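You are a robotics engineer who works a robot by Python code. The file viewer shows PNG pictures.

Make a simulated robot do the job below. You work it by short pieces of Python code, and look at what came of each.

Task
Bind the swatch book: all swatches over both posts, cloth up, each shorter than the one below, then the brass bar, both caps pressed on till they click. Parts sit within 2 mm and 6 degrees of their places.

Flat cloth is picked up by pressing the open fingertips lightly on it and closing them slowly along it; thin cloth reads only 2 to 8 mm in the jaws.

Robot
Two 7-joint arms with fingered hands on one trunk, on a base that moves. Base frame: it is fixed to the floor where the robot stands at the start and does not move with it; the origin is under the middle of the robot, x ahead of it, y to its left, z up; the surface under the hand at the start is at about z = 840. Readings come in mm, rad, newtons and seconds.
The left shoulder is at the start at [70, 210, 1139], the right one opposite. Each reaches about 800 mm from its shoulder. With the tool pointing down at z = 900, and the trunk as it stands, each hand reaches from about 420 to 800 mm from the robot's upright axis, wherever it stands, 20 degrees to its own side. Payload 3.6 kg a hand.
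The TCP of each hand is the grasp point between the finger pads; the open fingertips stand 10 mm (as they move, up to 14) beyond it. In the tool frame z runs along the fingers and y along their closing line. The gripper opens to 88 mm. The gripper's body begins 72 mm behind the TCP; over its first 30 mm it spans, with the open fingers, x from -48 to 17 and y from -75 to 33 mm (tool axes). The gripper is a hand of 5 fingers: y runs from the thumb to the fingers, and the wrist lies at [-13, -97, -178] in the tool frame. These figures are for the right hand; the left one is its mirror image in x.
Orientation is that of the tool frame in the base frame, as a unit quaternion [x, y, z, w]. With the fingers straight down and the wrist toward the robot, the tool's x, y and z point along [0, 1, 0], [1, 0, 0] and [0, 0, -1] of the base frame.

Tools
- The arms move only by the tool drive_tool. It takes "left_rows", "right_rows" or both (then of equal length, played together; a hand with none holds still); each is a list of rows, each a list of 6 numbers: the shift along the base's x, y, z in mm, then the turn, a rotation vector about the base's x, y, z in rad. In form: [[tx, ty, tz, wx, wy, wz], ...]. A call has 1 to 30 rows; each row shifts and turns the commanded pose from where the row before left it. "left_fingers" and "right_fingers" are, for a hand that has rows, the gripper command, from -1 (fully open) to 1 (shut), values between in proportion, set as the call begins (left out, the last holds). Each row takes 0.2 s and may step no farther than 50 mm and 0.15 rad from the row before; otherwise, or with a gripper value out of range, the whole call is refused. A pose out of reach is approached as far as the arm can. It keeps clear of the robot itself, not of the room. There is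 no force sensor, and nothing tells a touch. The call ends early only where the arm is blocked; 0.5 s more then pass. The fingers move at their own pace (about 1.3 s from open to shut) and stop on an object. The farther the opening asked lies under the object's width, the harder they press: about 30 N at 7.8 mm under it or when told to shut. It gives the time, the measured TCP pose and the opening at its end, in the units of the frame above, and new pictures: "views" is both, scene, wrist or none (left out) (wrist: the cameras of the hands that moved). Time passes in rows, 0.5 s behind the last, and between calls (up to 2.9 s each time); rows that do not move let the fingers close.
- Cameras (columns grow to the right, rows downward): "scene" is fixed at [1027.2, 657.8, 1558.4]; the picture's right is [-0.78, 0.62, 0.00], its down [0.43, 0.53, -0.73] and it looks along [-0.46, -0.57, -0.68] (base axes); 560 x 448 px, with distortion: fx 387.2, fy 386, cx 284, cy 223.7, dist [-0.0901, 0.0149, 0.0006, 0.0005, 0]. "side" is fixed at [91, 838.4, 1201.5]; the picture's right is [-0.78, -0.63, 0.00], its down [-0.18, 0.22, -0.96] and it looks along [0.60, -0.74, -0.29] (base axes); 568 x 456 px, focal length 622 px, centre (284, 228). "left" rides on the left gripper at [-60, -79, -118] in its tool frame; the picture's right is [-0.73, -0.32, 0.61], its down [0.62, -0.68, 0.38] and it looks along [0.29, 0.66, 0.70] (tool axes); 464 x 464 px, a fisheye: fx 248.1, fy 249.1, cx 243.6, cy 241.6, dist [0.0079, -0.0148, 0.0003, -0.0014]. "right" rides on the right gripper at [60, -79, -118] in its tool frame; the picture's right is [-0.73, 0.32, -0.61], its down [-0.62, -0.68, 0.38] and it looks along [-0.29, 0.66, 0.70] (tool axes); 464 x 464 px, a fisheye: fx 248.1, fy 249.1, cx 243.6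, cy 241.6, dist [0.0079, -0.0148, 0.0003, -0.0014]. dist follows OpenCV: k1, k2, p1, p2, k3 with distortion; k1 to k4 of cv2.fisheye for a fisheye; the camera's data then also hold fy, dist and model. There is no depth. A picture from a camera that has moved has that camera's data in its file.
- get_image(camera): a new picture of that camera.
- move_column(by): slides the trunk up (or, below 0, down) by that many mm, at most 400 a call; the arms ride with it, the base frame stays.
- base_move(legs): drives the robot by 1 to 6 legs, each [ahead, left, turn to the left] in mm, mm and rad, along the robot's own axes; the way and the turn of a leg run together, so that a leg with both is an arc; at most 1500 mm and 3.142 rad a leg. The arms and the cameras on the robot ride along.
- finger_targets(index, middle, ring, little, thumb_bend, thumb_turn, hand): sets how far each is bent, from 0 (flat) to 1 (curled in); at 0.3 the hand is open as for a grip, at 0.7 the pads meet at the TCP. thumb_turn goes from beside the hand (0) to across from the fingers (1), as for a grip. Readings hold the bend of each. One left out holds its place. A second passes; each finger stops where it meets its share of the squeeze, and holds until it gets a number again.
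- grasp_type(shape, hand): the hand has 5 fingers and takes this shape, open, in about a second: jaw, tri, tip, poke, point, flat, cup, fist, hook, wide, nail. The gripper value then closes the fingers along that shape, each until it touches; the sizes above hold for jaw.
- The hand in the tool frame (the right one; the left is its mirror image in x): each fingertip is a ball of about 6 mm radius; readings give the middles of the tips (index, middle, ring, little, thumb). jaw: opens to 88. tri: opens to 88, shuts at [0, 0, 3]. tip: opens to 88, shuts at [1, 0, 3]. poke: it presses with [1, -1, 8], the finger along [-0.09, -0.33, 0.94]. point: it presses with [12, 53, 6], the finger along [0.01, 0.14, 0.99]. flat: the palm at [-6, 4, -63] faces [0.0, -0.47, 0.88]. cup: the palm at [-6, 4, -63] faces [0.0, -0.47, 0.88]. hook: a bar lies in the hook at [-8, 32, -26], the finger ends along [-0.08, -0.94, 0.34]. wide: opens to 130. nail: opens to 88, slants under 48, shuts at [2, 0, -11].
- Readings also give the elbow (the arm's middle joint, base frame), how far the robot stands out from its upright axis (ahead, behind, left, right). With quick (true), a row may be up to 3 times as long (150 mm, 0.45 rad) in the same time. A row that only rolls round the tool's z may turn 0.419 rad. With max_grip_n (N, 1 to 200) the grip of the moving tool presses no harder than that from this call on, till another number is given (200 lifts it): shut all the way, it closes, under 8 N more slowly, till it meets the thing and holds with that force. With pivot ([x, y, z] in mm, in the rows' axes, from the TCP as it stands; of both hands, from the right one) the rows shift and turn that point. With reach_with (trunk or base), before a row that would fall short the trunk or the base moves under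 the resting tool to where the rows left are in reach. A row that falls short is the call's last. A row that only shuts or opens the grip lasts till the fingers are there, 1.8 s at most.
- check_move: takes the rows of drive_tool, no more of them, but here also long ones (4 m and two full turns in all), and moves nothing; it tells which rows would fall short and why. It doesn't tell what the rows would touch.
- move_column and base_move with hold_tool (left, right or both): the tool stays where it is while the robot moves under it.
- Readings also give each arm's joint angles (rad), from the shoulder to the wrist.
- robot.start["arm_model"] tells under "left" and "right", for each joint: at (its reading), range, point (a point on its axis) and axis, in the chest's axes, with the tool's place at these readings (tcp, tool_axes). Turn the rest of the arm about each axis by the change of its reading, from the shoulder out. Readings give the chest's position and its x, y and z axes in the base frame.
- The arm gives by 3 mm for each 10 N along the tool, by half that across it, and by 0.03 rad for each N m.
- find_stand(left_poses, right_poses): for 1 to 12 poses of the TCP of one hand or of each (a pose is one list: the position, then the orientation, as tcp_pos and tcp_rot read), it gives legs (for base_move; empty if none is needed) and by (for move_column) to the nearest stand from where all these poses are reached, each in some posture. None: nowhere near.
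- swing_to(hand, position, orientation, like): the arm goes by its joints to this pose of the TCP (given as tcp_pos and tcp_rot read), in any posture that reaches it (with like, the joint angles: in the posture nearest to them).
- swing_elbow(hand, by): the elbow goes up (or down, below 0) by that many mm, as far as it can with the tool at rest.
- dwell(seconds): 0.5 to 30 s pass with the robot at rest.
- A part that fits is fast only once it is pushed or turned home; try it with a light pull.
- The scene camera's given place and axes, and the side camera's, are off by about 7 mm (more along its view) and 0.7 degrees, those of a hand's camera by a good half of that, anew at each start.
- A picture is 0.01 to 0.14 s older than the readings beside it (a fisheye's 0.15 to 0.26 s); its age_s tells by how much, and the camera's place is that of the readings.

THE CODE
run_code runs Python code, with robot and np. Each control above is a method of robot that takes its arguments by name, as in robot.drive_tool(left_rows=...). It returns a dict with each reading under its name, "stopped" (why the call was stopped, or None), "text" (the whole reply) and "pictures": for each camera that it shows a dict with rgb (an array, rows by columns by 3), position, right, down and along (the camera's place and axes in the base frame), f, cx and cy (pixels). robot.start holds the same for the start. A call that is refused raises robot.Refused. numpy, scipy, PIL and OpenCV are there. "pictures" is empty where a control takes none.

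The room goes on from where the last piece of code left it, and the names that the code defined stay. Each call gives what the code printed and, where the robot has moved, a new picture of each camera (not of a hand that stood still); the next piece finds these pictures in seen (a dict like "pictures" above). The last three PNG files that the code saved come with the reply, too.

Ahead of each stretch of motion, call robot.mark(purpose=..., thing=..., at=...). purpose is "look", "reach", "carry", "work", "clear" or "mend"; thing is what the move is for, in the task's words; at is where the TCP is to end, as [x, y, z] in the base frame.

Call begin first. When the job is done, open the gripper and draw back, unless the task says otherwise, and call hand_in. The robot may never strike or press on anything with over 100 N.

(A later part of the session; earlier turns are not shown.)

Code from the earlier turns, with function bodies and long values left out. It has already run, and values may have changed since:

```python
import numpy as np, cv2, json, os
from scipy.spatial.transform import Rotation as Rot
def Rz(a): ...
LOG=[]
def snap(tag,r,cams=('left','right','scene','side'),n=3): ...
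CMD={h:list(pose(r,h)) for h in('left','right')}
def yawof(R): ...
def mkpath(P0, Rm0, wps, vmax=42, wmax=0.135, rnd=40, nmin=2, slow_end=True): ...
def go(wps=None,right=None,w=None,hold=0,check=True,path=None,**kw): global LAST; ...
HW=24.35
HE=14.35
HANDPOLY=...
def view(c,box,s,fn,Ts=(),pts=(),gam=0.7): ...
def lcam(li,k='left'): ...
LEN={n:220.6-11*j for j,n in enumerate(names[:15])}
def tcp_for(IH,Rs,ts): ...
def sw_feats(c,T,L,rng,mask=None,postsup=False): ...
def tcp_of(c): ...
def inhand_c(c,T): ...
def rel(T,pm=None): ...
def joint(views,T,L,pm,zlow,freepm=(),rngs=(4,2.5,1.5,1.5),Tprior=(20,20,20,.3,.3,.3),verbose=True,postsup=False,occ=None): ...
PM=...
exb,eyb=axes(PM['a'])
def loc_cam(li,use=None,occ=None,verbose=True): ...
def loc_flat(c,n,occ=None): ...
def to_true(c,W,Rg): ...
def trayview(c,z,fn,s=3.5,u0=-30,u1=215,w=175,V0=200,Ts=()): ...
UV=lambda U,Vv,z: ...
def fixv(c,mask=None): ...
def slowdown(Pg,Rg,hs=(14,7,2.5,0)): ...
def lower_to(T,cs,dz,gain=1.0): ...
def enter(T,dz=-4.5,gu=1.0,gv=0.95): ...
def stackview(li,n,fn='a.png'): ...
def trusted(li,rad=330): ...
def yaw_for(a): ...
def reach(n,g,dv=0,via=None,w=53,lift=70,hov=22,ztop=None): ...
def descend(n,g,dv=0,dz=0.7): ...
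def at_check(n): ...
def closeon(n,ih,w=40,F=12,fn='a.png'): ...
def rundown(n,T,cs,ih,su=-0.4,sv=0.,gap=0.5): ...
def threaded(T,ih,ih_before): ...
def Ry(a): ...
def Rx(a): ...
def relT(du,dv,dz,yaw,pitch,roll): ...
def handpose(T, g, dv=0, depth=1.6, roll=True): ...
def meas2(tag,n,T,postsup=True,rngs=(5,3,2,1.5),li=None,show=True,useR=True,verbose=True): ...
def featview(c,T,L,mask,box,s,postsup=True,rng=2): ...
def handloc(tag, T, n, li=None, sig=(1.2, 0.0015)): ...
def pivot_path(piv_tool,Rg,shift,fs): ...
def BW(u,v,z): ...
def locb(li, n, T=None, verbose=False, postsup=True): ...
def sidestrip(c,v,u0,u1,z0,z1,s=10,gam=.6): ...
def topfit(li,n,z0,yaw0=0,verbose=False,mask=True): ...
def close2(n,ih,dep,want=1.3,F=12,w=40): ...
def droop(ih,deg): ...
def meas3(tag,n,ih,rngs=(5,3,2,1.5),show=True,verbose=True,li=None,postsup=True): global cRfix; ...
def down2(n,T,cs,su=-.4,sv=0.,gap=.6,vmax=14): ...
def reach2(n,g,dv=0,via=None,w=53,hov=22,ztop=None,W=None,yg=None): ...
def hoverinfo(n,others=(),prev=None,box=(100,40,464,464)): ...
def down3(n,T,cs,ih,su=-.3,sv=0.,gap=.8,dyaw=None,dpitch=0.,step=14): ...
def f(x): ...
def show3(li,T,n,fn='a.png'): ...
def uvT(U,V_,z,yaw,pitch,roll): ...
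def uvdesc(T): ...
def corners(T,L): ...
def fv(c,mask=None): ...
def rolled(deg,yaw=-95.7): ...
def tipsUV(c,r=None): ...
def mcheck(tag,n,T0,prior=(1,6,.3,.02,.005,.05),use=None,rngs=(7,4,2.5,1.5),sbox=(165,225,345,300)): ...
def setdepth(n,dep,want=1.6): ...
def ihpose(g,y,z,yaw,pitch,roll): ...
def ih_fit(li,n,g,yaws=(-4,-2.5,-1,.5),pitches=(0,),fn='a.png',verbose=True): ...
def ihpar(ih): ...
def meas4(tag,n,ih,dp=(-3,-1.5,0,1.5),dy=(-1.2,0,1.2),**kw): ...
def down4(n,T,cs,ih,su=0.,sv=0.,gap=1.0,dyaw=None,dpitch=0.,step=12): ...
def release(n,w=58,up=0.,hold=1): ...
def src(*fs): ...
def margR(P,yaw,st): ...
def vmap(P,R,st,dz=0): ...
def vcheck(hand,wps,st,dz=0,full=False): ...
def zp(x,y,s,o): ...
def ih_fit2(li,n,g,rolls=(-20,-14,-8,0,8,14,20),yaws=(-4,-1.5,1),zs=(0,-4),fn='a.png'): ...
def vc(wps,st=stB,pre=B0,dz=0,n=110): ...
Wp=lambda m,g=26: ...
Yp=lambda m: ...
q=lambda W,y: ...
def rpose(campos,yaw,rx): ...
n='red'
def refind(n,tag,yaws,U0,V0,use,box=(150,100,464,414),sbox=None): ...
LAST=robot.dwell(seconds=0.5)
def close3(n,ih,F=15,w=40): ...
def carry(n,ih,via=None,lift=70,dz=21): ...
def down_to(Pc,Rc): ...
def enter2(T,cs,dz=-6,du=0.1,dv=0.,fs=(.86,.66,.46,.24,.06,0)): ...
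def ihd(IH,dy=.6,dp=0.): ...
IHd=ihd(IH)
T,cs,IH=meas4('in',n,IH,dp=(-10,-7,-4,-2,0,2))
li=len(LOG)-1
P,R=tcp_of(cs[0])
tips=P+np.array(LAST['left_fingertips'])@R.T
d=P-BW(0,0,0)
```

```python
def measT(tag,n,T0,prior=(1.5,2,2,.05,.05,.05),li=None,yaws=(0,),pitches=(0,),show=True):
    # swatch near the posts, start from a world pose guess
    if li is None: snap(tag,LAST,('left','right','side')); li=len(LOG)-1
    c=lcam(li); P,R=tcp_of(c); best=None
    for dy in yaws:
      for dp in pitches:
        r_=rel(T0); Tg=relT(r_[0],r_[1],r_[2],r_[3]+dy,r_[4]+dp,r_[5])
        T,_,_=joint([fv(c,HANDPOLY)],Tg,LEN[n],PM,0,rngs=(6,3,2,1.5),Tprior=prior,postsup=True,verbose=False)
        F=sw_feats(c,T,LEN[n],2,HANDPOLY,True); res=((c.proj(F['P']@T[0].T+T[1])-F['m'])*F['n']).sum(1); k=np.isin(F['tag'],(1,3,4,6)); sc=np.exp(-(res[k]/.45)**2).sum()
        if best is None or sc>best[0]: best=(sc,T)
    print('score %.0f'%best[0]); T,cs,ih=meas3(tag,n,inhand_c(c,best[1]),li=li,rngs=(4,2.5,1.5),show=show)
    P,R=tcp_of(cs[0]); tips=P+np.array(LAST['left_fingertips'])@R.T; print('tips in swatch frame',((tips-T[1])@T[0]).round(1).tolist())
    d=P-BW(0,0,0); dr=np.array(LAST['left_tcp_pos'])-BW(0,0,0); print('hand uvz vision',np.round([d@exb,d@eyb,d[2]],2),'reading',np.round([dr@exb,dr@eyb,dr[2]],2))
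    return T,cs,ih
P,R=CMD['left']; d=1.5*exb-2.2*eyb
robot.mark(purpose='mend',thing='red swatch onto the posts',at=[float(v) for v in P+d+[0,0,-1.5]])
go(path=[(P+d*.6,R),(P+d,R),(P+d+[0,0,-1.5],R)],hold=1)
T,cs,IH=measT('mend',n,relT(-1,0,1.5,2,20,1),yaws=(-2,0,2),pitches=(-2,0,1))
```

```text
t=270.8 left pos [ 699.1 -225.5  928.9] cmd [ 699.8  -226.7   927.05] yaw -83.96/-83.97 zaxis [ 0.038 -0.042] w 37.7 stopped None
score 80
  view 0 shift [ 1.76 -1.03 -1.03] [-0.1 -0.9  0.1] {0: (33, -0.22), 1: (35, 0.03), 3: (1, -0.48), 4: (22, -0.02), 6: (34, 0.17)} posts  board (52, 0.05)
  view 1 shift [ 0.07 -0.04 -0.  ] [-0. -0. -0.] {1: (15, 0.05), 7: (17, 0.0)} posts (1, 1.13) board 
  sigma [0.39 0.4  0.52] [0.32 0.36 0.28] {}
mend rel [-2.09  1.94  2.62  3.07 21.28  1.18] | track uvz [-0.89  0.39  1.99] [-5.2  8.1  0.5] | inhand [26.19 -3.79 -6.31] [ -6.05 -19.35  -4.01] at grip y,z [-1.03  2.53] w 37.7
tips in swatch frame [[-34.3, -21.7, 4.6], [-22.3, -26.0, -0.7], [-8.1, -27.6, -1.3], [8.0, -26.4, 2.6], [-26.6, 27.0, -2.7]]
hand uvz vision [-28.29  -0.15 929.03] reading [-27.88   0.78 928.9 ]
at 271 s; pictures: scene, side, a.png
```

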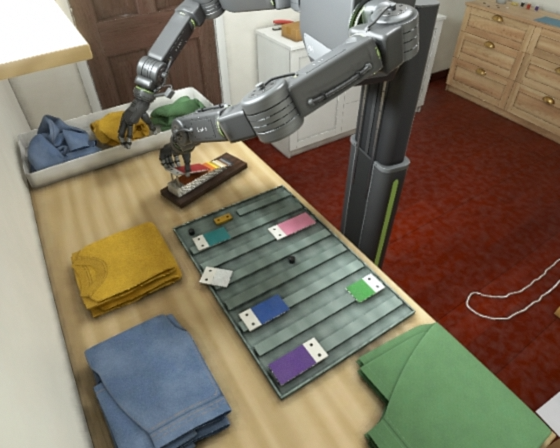

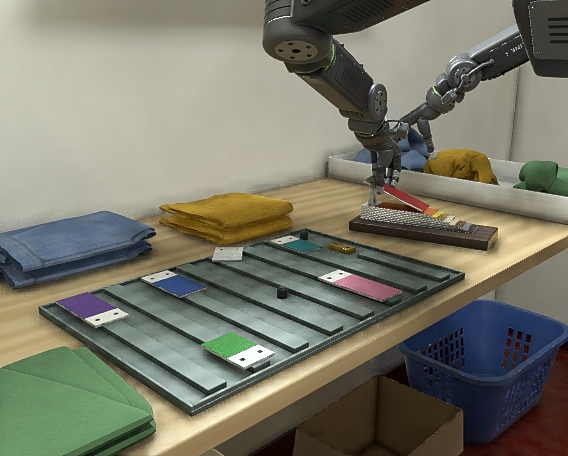

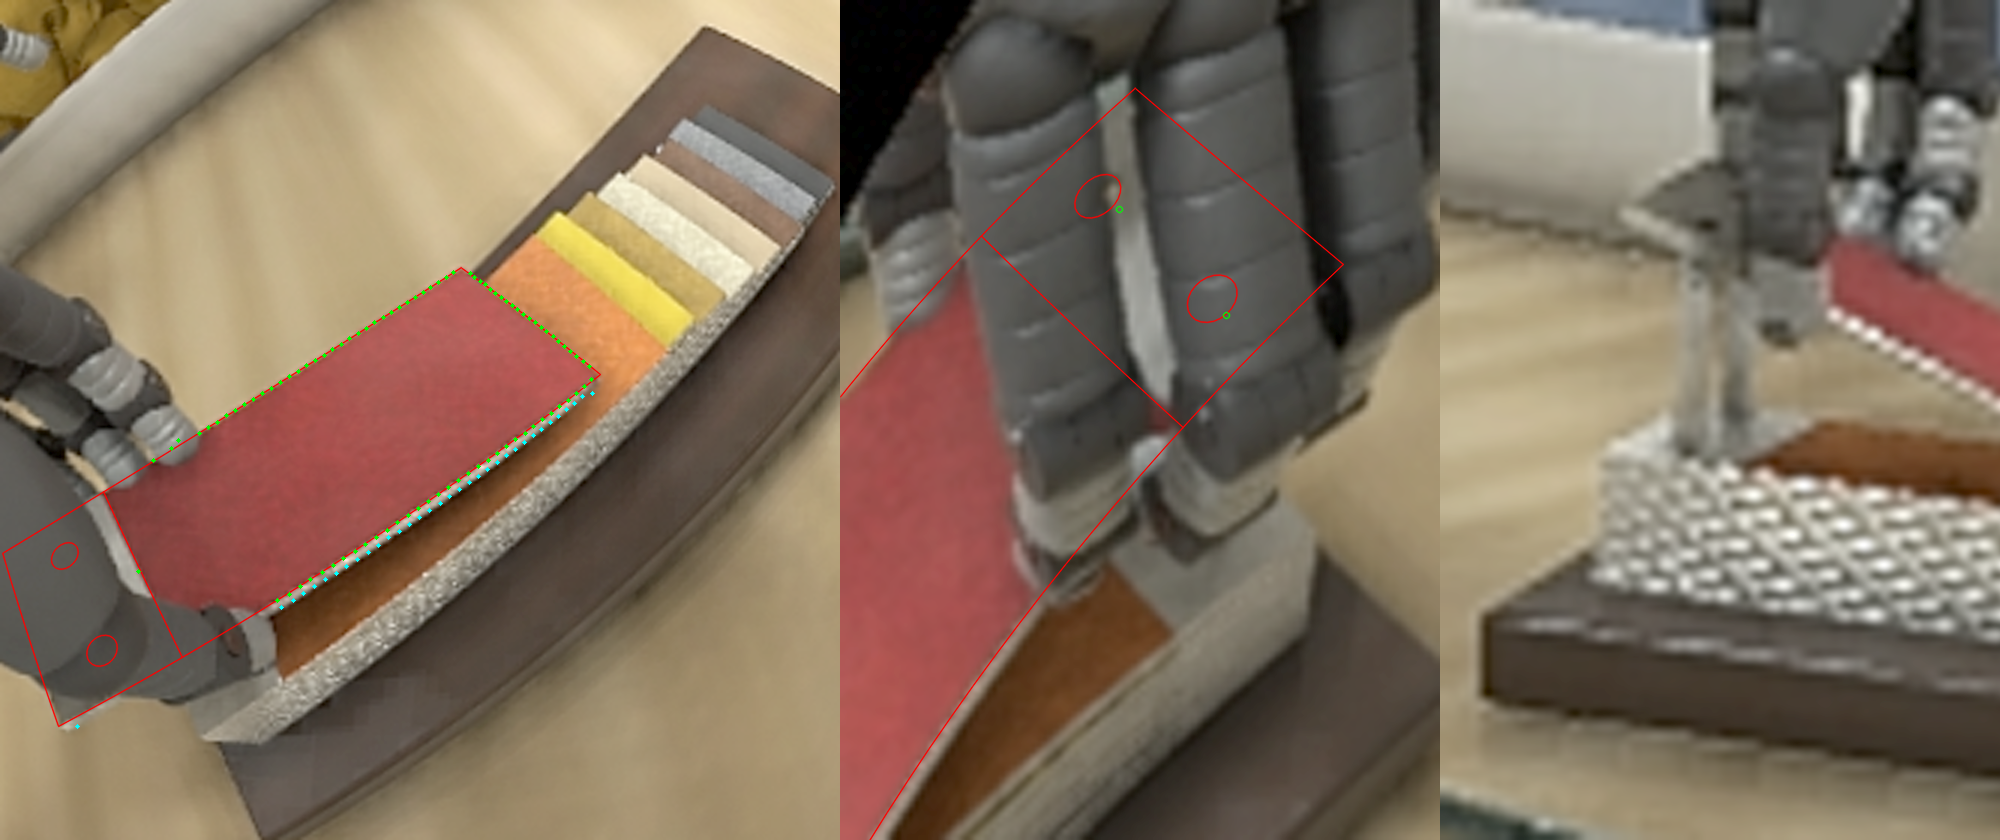

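```python
P,R=CMD['left']; d=0.3*exb-0.4*eyb+[0,0,3.3]
go(path=[(P+d*.6,R),(P+d,R)],hold=1)
T,cs,IH=measT('mend',n,T,yaws=(-1.5,0,1.5),pitches=(-1,0,1))
```

```text
t=272.1 left pos [ 699.4 -227.   928.7] cmd [ 700.17 -227.04  930.35] yaw -83.85/-83.97 zaxis [ 0.038 -0.038] w 39.0 stopped None
score 89
  view 0 shift [ 0.06 -0.36 -1.7 ] [-0.5 -0.3  0.7] {0: (33, -0.18), 1: (37, 0.02), 3: (13, -0.04), 4: (22, -0.0), 6: (34, 0.25)} posts  board (50, 0.05)
  view 1 shift [ 0.04 -0.13 -0.03] [-0. -0.  0.] {0: (2, 0.21), 1: (15, 0.2), 7: (17, 0.08)} posts  board 
  sigma [0.27 0.37 0.43] [0.22 0.28 0.24] {}
mend rel [-1.29 -1.23 -1.08  2.16 18.8   2.25] | track uvz [-0.69  0.08 -0.9 ] [-1.6  4.8  0.9] | inhand [26.55 -1.55 -1.98] [ -5.45 -16.74  -4.9 ] at grip y,z [0.98 5.77] w 39.0
tips in swatch frame [[-33.7, -21.8, 6.8], [-20.8, -25.5, 3.1], [-6.8, -27.8, 3.1], [8.4, -28.2, 8.0], [-24.6, 27.5, -0.7]]
hand uvz vision [-27.8   -0.85 929.44] reading [-27.86  -0.75 928.7 ]
at 272 s; pictures: scene, side, a.png
```

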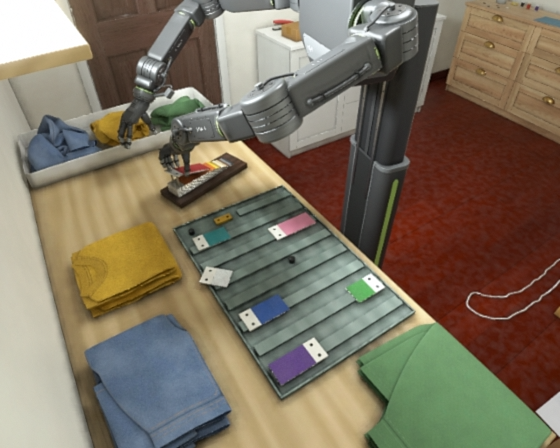

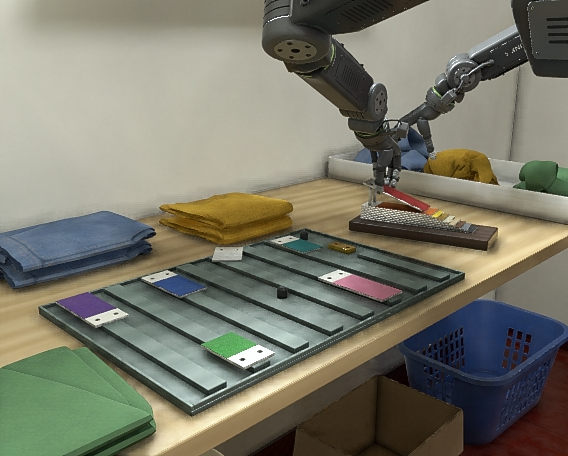

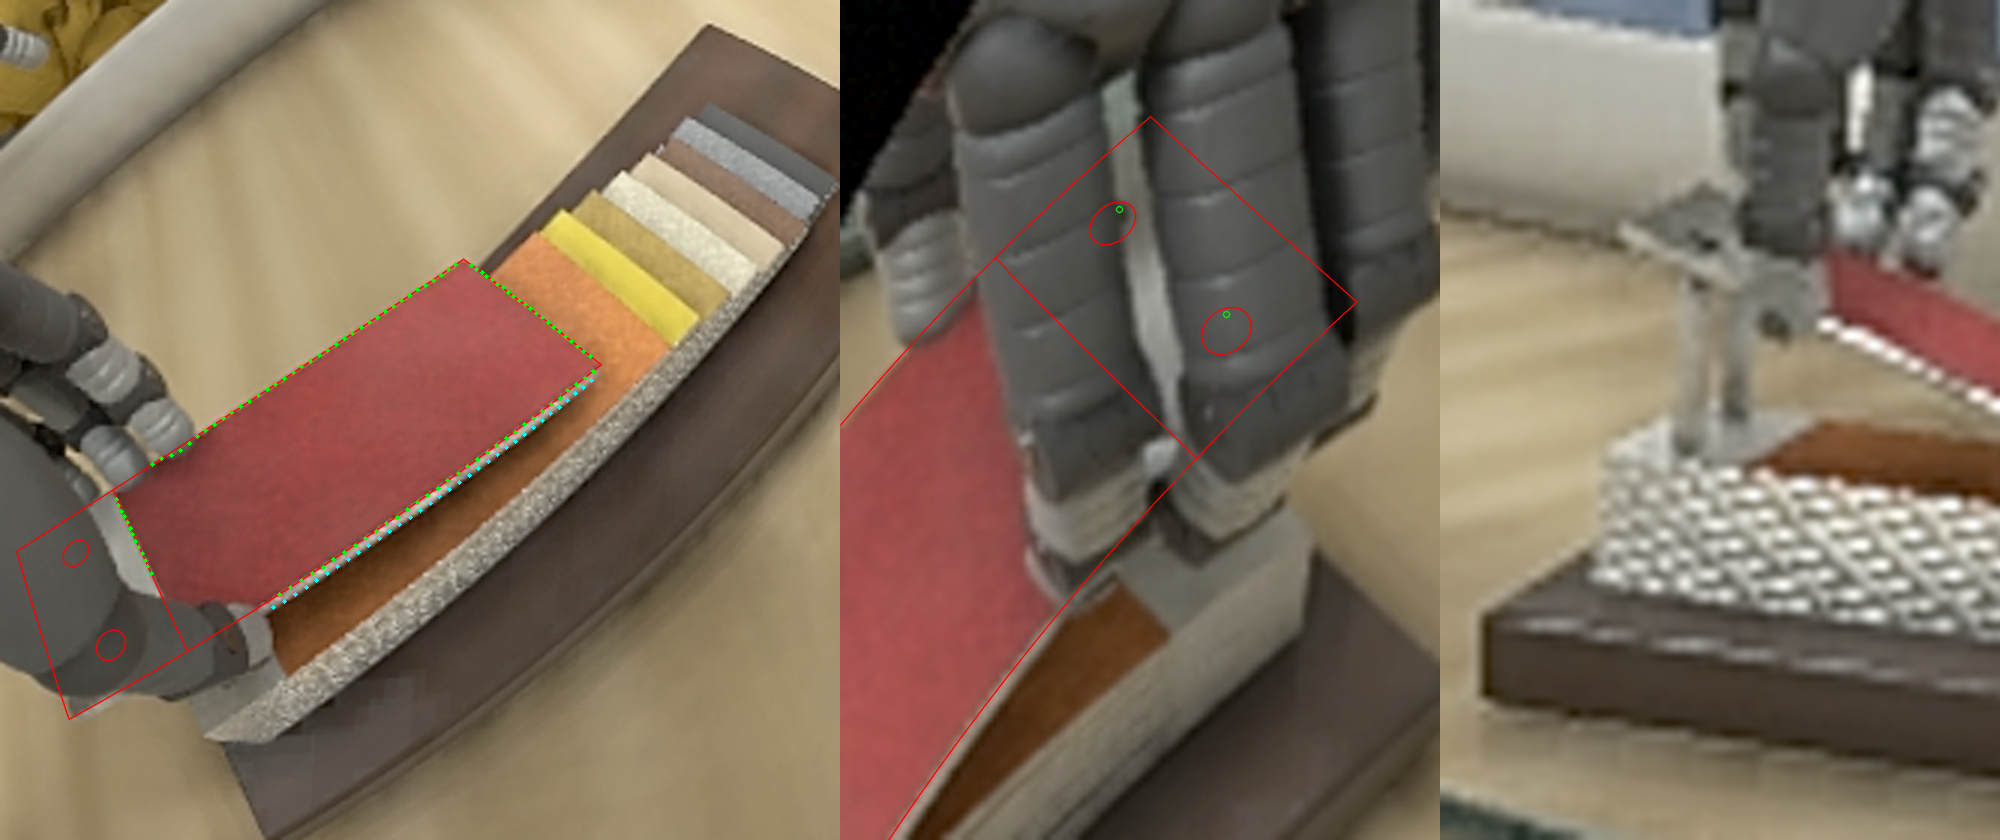

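```python
ihT=ihpose(26,0.,2.2,-3,0,0)
Pg,Rg=tcp_for(ihT,*T); Pc,Rc=to_true(cs[0],Pg,Rg); Pc=Pc+[0,0,-.6]
print(Pc,CMD['left'][0],Rc[:,2],yawof(Rc))
robot.mark(purpose='mend',thing='red swatch',at=[float(v) for v in Pg])
P,R=CMD['left']
go(path=[(P,R),(P,R)]+mkpath(P,R,[(Pc,Rc)],wmax=.1),w=58,hold=1)
T,cs,IH=measT('regrip',n,T,yaws=(-1.5,0,1.5),pitches=(-1,0,1))
```

```text
[ 701.621 -228.22   926.326] [ 700.173 -227.039  930.346] [ 0.309  0.113 -0.944] -79.4272830944135
t=275.1 left pos [ 699.4 -227.1  926.2] cmd [ 701.62 -228.22  926.33] yaw -79.47/-79.43 zaxis [0.311 0.11 ] w 59.0 stopped None
score 90
  view 0 shift [-0.46  0.41  0.63] [-0.   3.   1.9] {0: (33, -0.21), 1: (33, 0.01), 3: (13, -0.37), 4: (22, -0.06), 6: (34, 0.02)} posts  board (64, 0.12)
  view 1 shift [-0.26  0.69  0.39] [ 0.2  0.1 -0. ] {1: (12, -0.43), 7: (13, -0.42)} posts  board 
  sigma [0.39 0.28 0.49] [0.37 0.38 0.25] {}
regrip rel [-2.47  0.04 -2.73  0.44 17.8   0.77] | track uvz [-3.    2.47  1.72] [-0.1  0.8 -0.1] | inhand [25.85 -0.07  6.08] [-1.39  1.15  2.18] at grip y,z [0.56 5.56] w 59.0
tips in swatch frame [[-32.0, -34.4, 1.0], [-18.0, -33.5, 2.0], [-3.4, -35.4, 4.3], [7.9, -35.2, 15.0], [-25.2, 35.9, 3.6]]
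hand uvz vision [-28.9    0.11 928.05] reading [-27.88  -0.85 926.2 ]
at 275 s; pictures: scene, left, side, a.png
```

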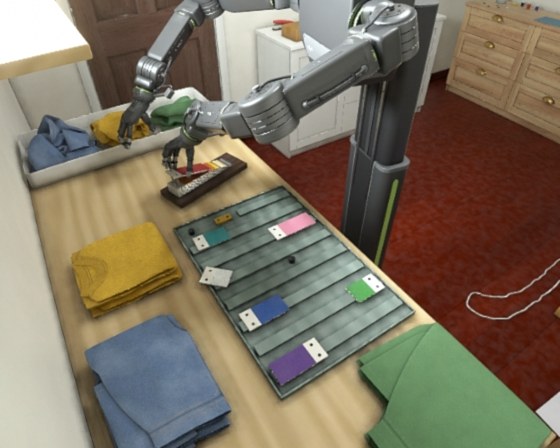

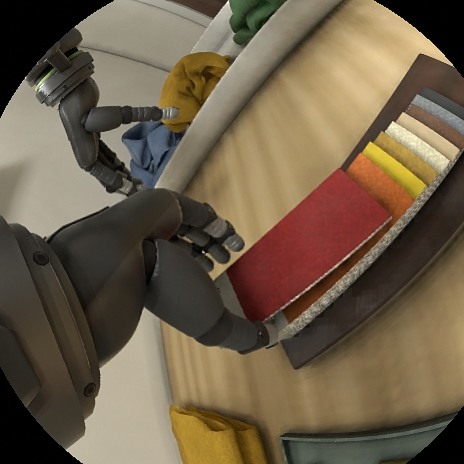

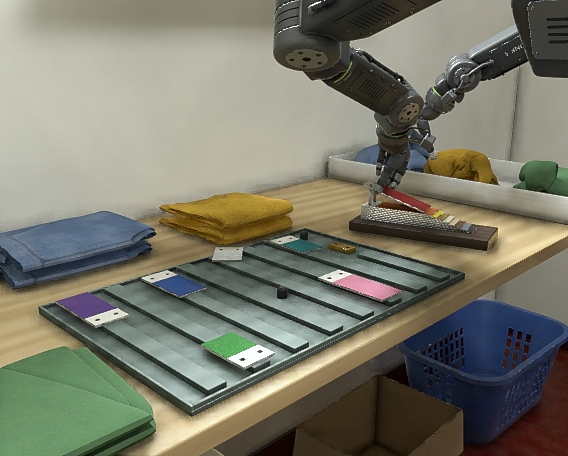

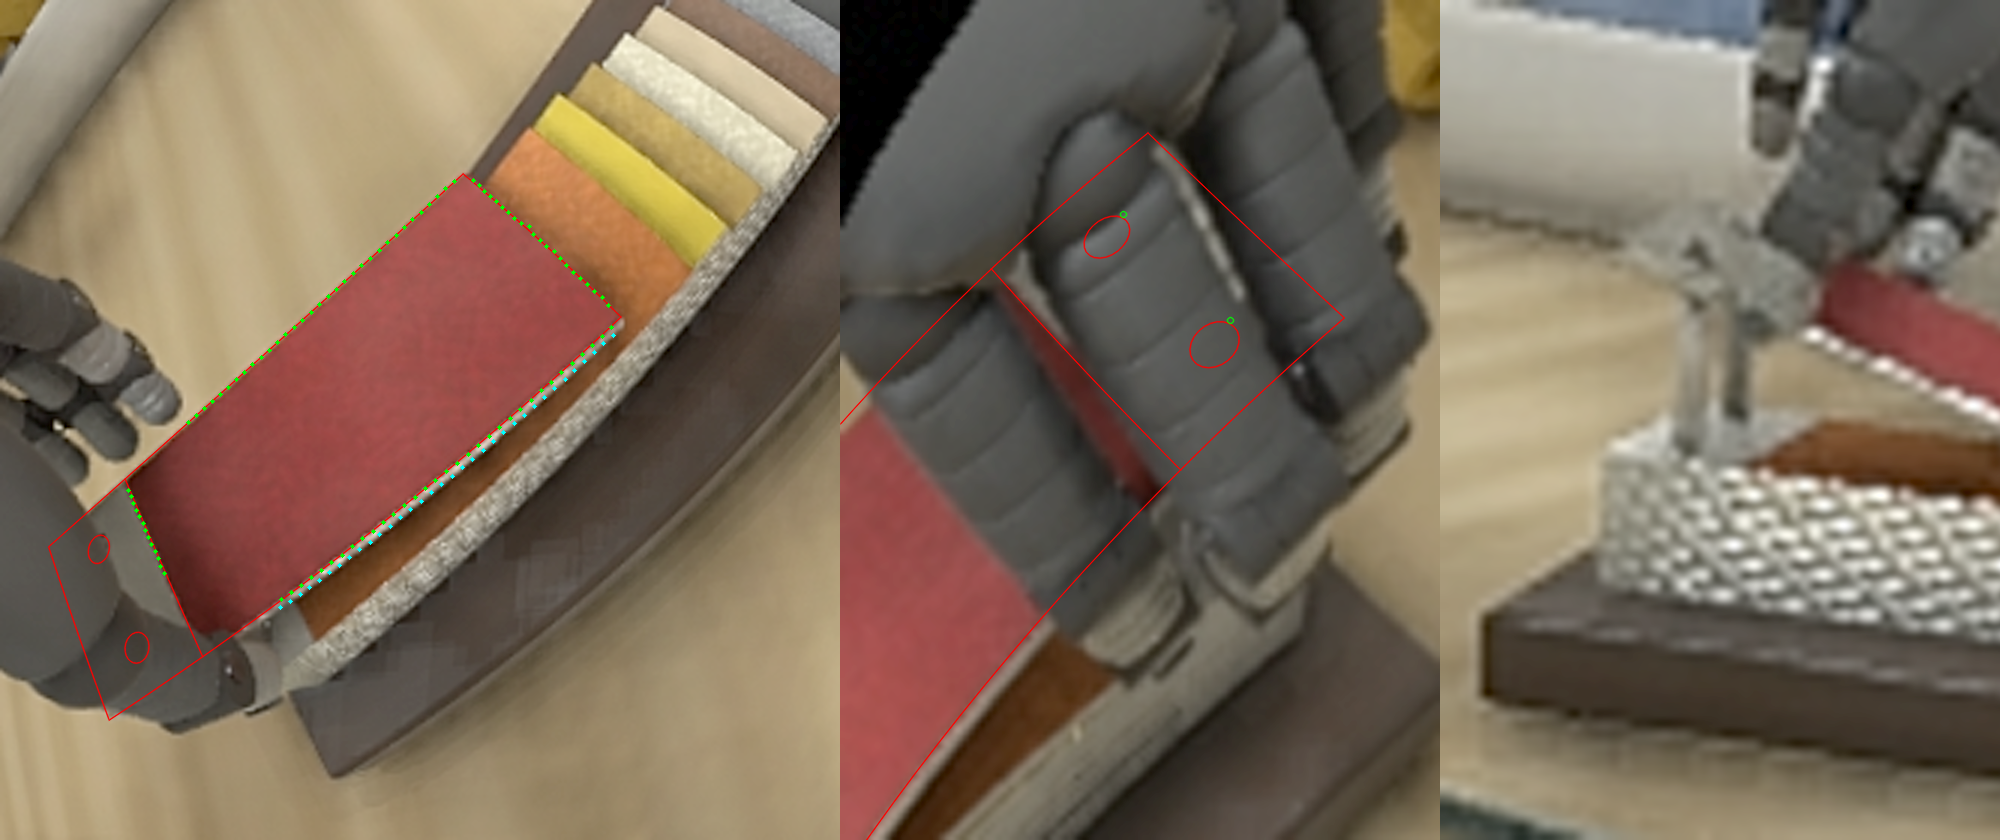

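```python
ihT=ihpose(25.85,0.3,2.2,-1.39,1.15,0.3)
Pg,Rg=tcp_for(ihT,*T); Pc,Rc=to_true(cs[0],Pg,Rg); P,R=CMD['left']; print(Pc-P)
go(path=mkpath(P,R,[(Pc,Rc)]),hold=1)
T,cs,IH=measT('regrip',n,T,yaws=(0,),pitches=(0,))
```

```text
[ 1.086  0.219 -3.193]
t=276.0 left pos [ 700.3 -227.3  923. ] cmd [ 702.71 -228.    923.13] yaw -80.31/-80.18 zaxis [0.317 0.07 ] w 59.0 stopped None
score 87
  view 0 shift [0.62 0.15 0.86] [0.  1.2 1. ] {0: (33, -0.26), 1: (32, 0.02), 3: (13, -0.17), 4: (22, -0.04), 6: (34, 0.09)} posts  board (46, 0.09)
  view 1 shift [-0.15  0.42  0.23] [ 0.1  0.  -0. ] {1: (12, -0.23), 7: (13, -0.22)} posts  board 
  sigma [0.42 0.34 0.5 ] [0.34 0.35 0.24] {}
regrip rel [-0.5   0.02 -4.06  0.29 17.32  0.39] | track uvz [-1.61  1.45  1.47] [-3.1  2.1 -2.7] | inhand [26.02 -1.37  3.89] [-1.34  1.52 -0.05] at grip y,z [-0.76  3.2 ] w 59.0
tips in swatch frame [[-32.1, -35.6, -0.0], [-18.2, -34.7, 1.0], [-3.6, -36.5, 3.4], [7.7, -35.9, 14.2], [-25.4, 34.7, -0.1]]
hand uvz vision [-26.4   -0.89 924.6 ] reading [-27.03  -1.21 923.  ]
at 276 s; pictures: scene, side, a.png
```

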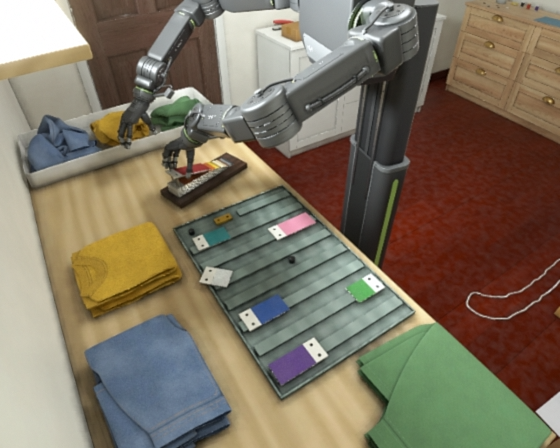

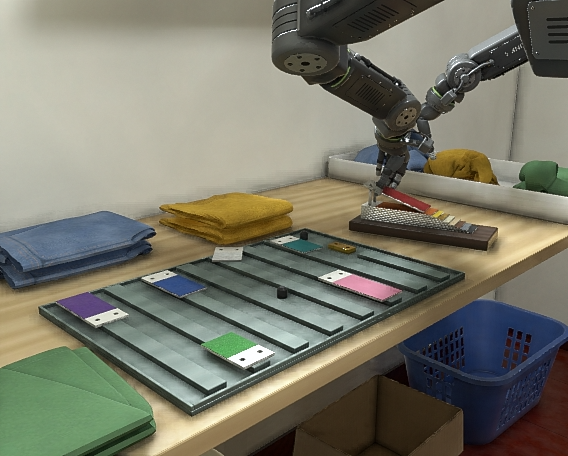

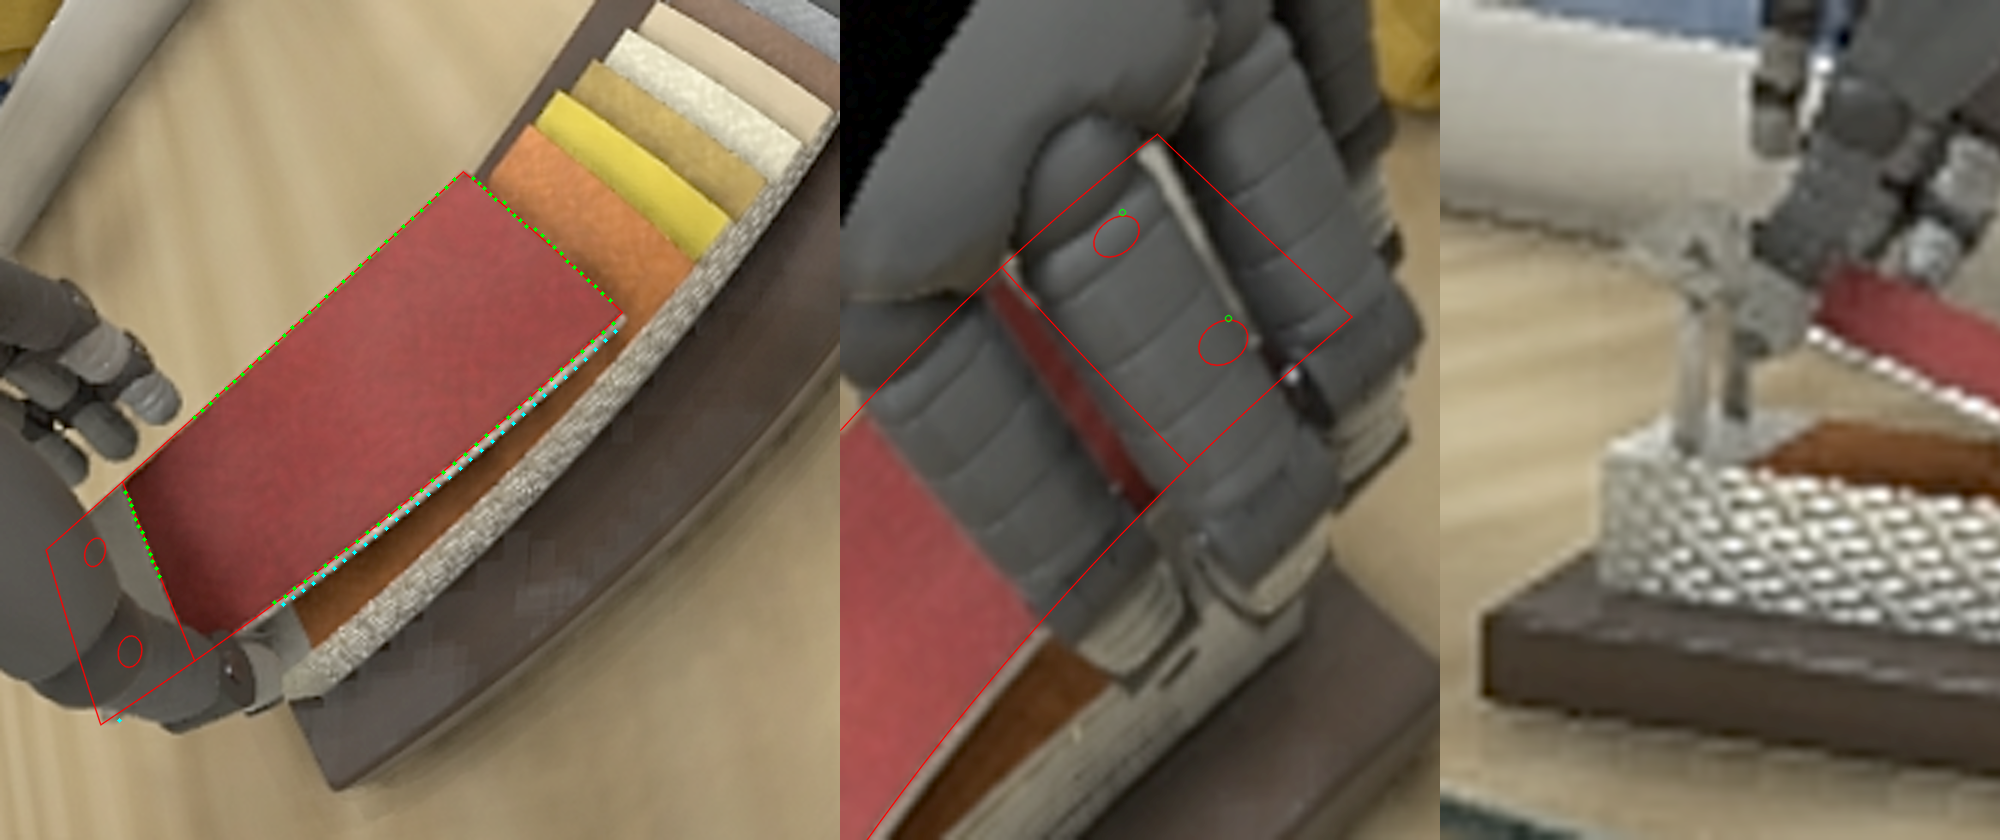

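```python
go([],w=40,hold=2,check=False,max_grip_n=15)
T,cs,IH=measT('regrip_closed',n,T,yaws=(-1.5,0,1.5,3),pitches=(-1,0,1))
```

```text
t=277.7 left pos [ 700.2 -227.2  922.9] cmd [ 702.71 -228.    923.13] yaw -80.44/-80.18 zaxis [0.317 0.068] w 41.7 stopped None
score 85
  view 0 shift [ 0.24 -0.44  0.52] [-0.   0.9  1. ] {0: (33, -0.22), 1: (30, 0.0), 3: (12, -0.18), 4: (22, -0.05), 6: (33, 0.14)} posts  board (45, 0.1)
  view 1 shift [-0.11  0.31  0.17] [ 0.1  0.  -0. ] {1: (13, -0.12), 7: (14, -0.15)} posts  board 
  sigma [0.41 0.35 0.5 ] [0.34 0.36 0.26] {}
regrip_closed rel [-1.07 -0.66 -3.71  0.71 16.1   0.73] | track uvz [-2.2   1.14  1.02] [-3.8  2.2 -4.3] | inhand [26.3  -1.04  3.13] [-1.81  2.74 -0.59] at grip y,z [-0.21  1.88] w 41.7
tips in swatch frame [[-32.0, -27.2, -1.0], [-18.7, -27.8, -0.1], [-4.6, -26.9, 3.5], [8.3, -22.7, 15.1], [-25.7, 29.1, -0.6]]
hand uvz vision [-26.99  -1.2  924.15] reading [-27.11  -1.09 922.9 ]
at 278 s; pictures: scene, left, side, a.png
```

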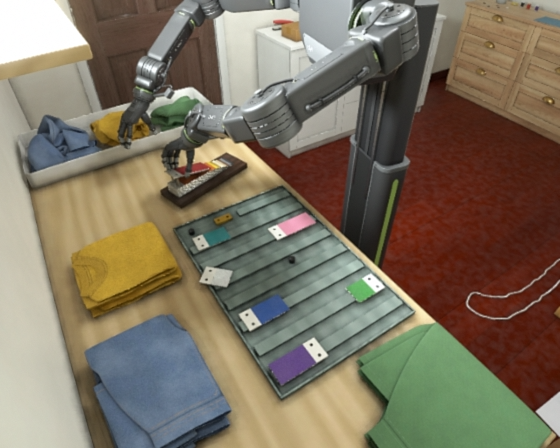

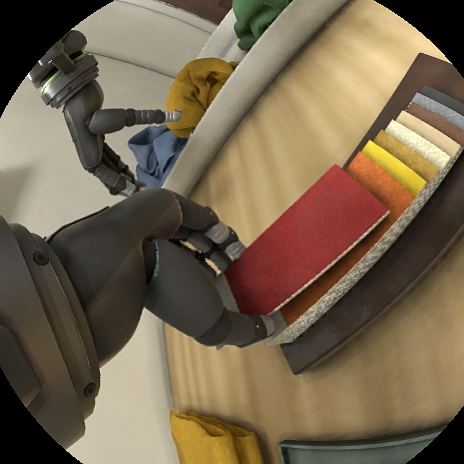

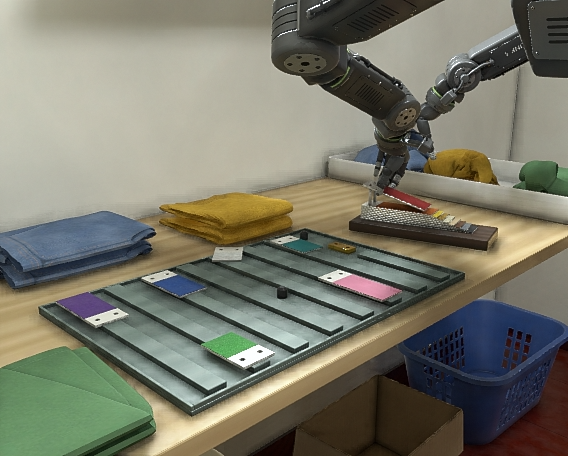

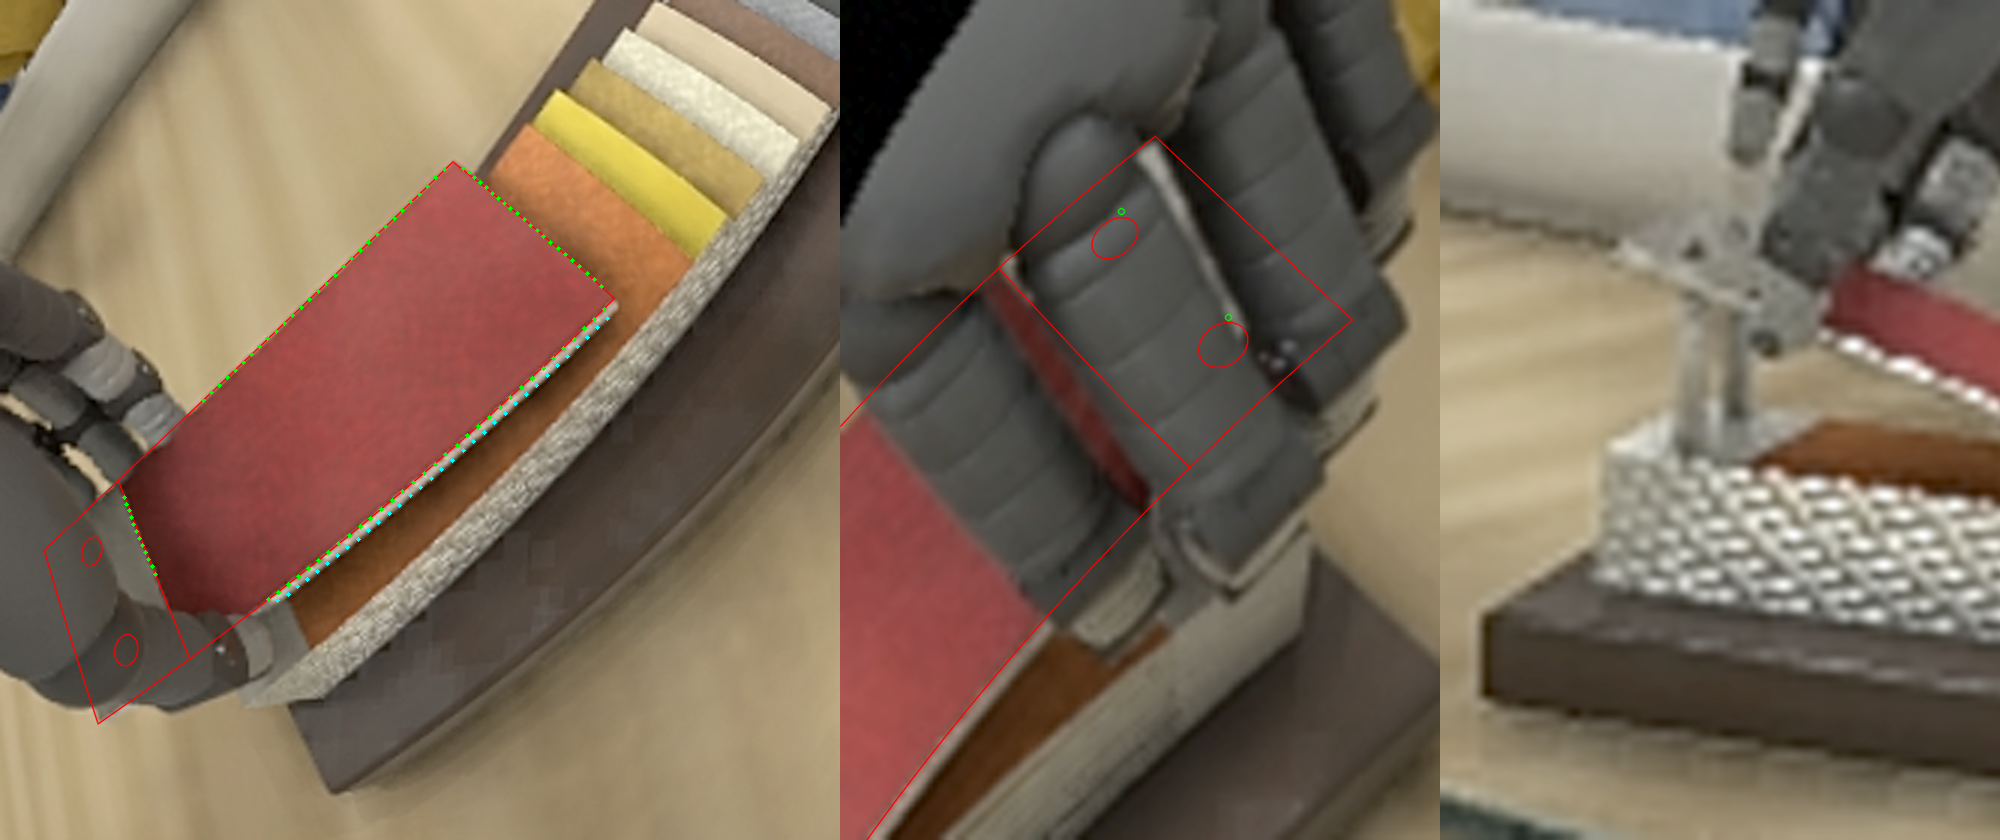

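```python
P,R=CMD['left']; Rg=Rz(np.radians(-.6))@Rot.from_rotvec(np.radians(16.5)*eyb).as_matrix()@R
robot.mark(purpose='carry',thing='red swatch onto the posts',at=[float(v) for v in BW(-26,0,900)])
fs=[(.12,0),(.35,0),(.6,.1),(.82,.35),(.95,.7),(1,1)]
path=[(p+(-.9*exb+1.0*eyb)*f,Rm) for (f,_),(p,Rm) in zip(fs,pivot_path(IH[1]+[0,0,1.8],Rg,[0,0,-5],fs))]
go(path=path,hold=1)
T,cs,IH=meas4('level',n,IH,dp=(-7,-4,-2,0,2))
```

```text
t=279.8 left pos [ 699.1 -226.9  924.9] cmd [ 701.56 -226.91  925.82] yaw -80.81/-81.02 zaxis [0.039 0.017] w 41.9 stopped None
score 78 inhand [26.24 -1.16  4.4 ] yaw,pitch,roll [-1.61  6.36 -1.97] at grip y,z [-0.43  1.49] w 41.9
  view 0 shift [ 0.88 -0.76 -0.26] [-0.8  1.2  2.7] {0: (32, -0.26), 1: (29, 0.03), 3: (13, -0.1), 4: (21, -0.09), 6: (33, 0.2)} posts  board (58, 0.21)
  view 1 shift [-0.02  0.14  0.09] [ 0.  0. -0.] {1: (9, -0.14), 7: (11, -0.03)} posts  board 
  sigma [0.31 0.37 0.36] [0.33 0.37 0.3 ] {}
level rel [ -0.32  -0.43 -11.17   0.31  -3.98   2.43] | track uvz [-1.02  0.12 -0.21] [-2.3  1.4  3.7] | inhand [26.23 -1.09  4.49] [-1.6   6.36 -1.92] at grip y,z [-0.36  1.58] w 41.9
at 280 s; pictures: scene, left, side, a.png
```

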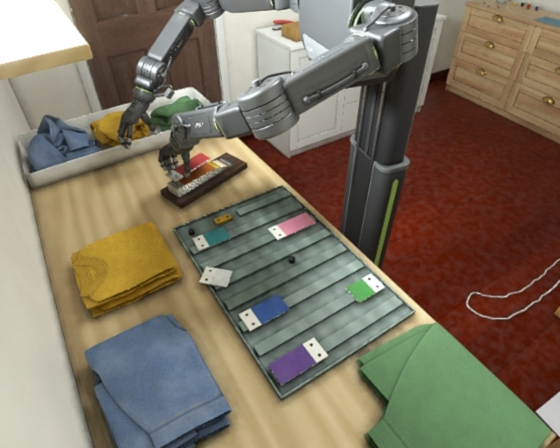

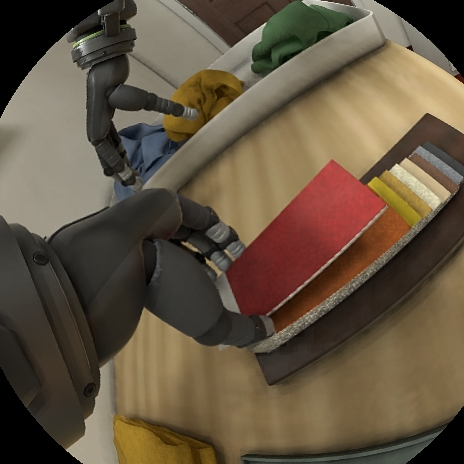

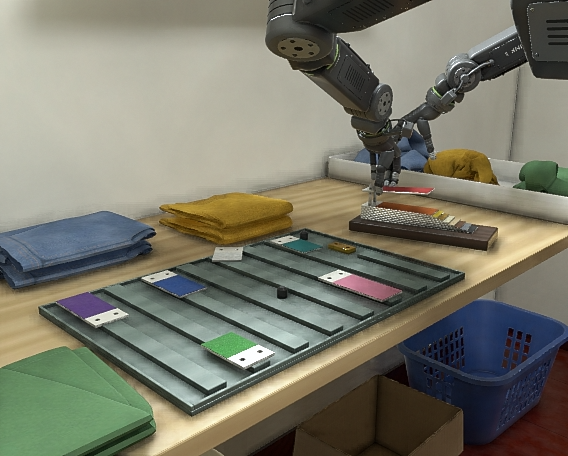

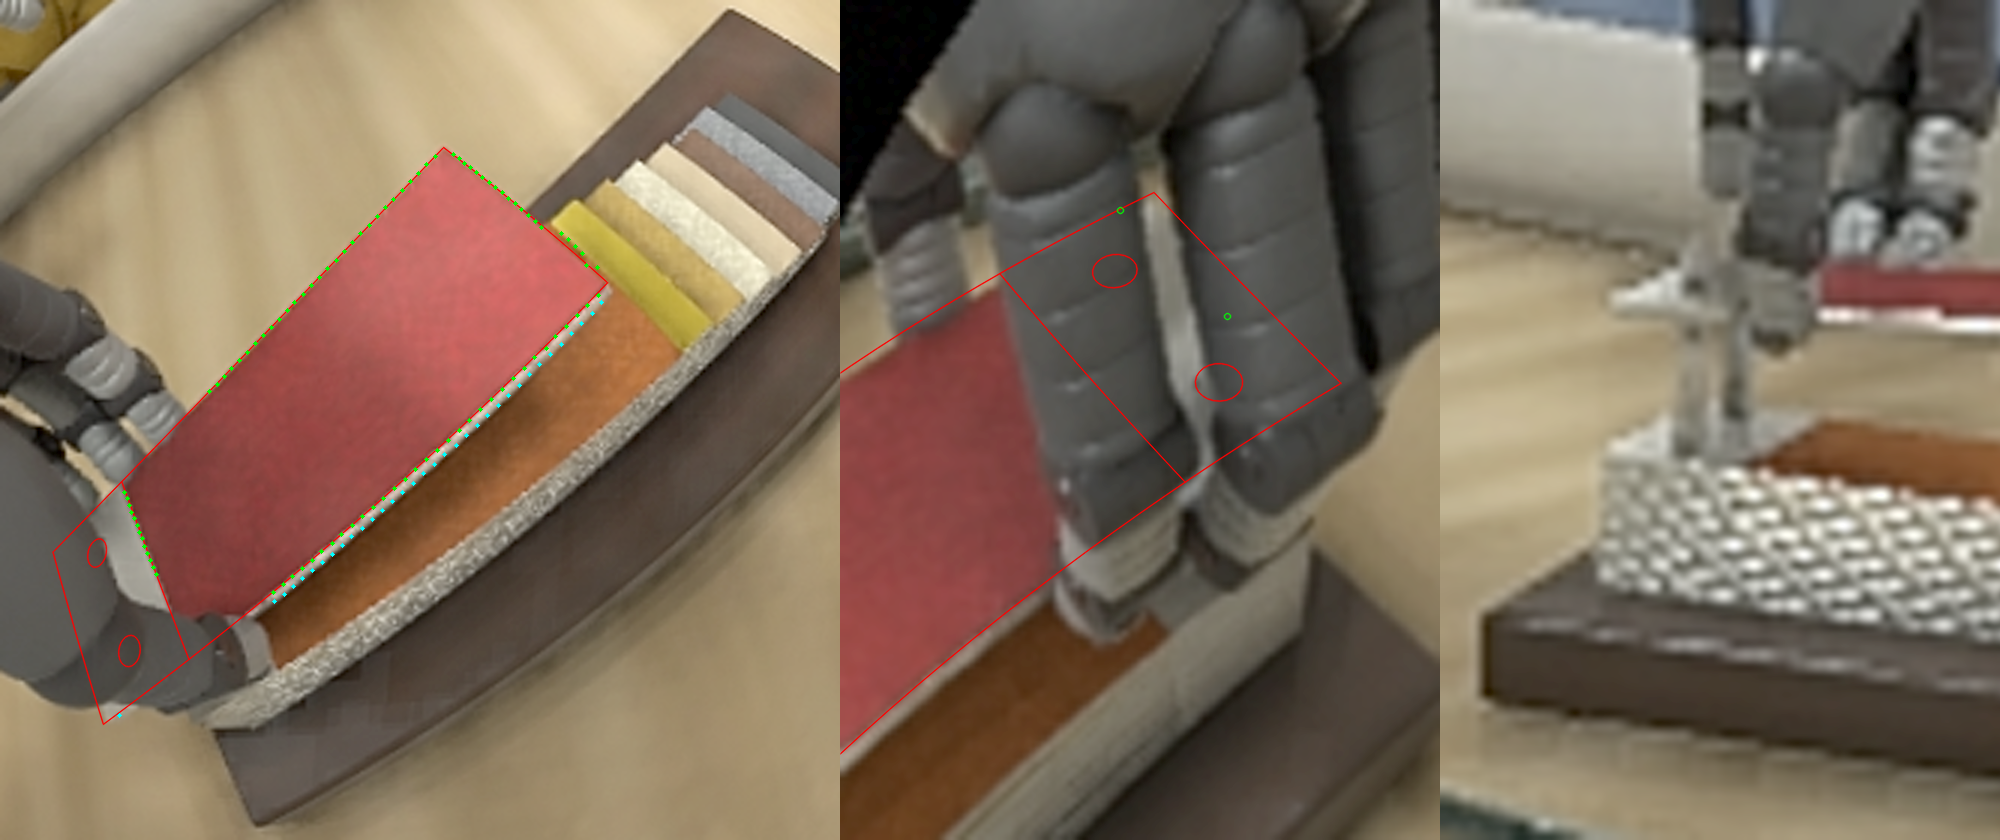

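```python
down4(n,T,cs,IH,su=.1,sv=.3,gap=1.0,dpitch=-2.0,dyaw=0.2)
T,cs,IH=meas4('down',n,IH,dp=(-7,-4,-2,0,2))
```

```text
down by 23.5
t=280.8 left pos [ 700.7 -226.3  901.5] cmd [ 701.53 -226.71  901.41] yaw -80.90/-80.79 zaxis [0.074 0.024] w 41.7 stopped None
score 85 inhand [26.57 -0.65  5.02] yaw,pitch,roll [-1.09  7.05 -1.82] at grip y,z [-0.15  1.75] w 41.7
  view 0 shift [ 0.64 -0.34  0.62] [-0.4  0.   0.6] {0: (32, -0.2), 1: (29, 0.01), 3: (13, 0.02), 4: (22, 0.0), 6: (34, 0.23)} posts  board (45, 0.04)
  view 1 shift [ 0.02 -0.13 -0.06] [-0. -0.  0.] {0: (1, 0.12), 1: (9, 0.28), 7: (12, 0.09)} posts  board 
  sigma [0.27 0.33 0.29] [0.32 0.3  0.23] {}
down rel [ -0.65   0.18 -33.99  -0.41  -2.89   2.57] | track uvz [-1.88  1.02  1.03] [-2.   0.3 -0.6] | inhand [26.62 -0.62  5.12] [-0.92  7.33 -2.  ] at grip y,z [-0.19  1.72] w 41.7
at 281 s; pictures: scene, left, side, a.png
```

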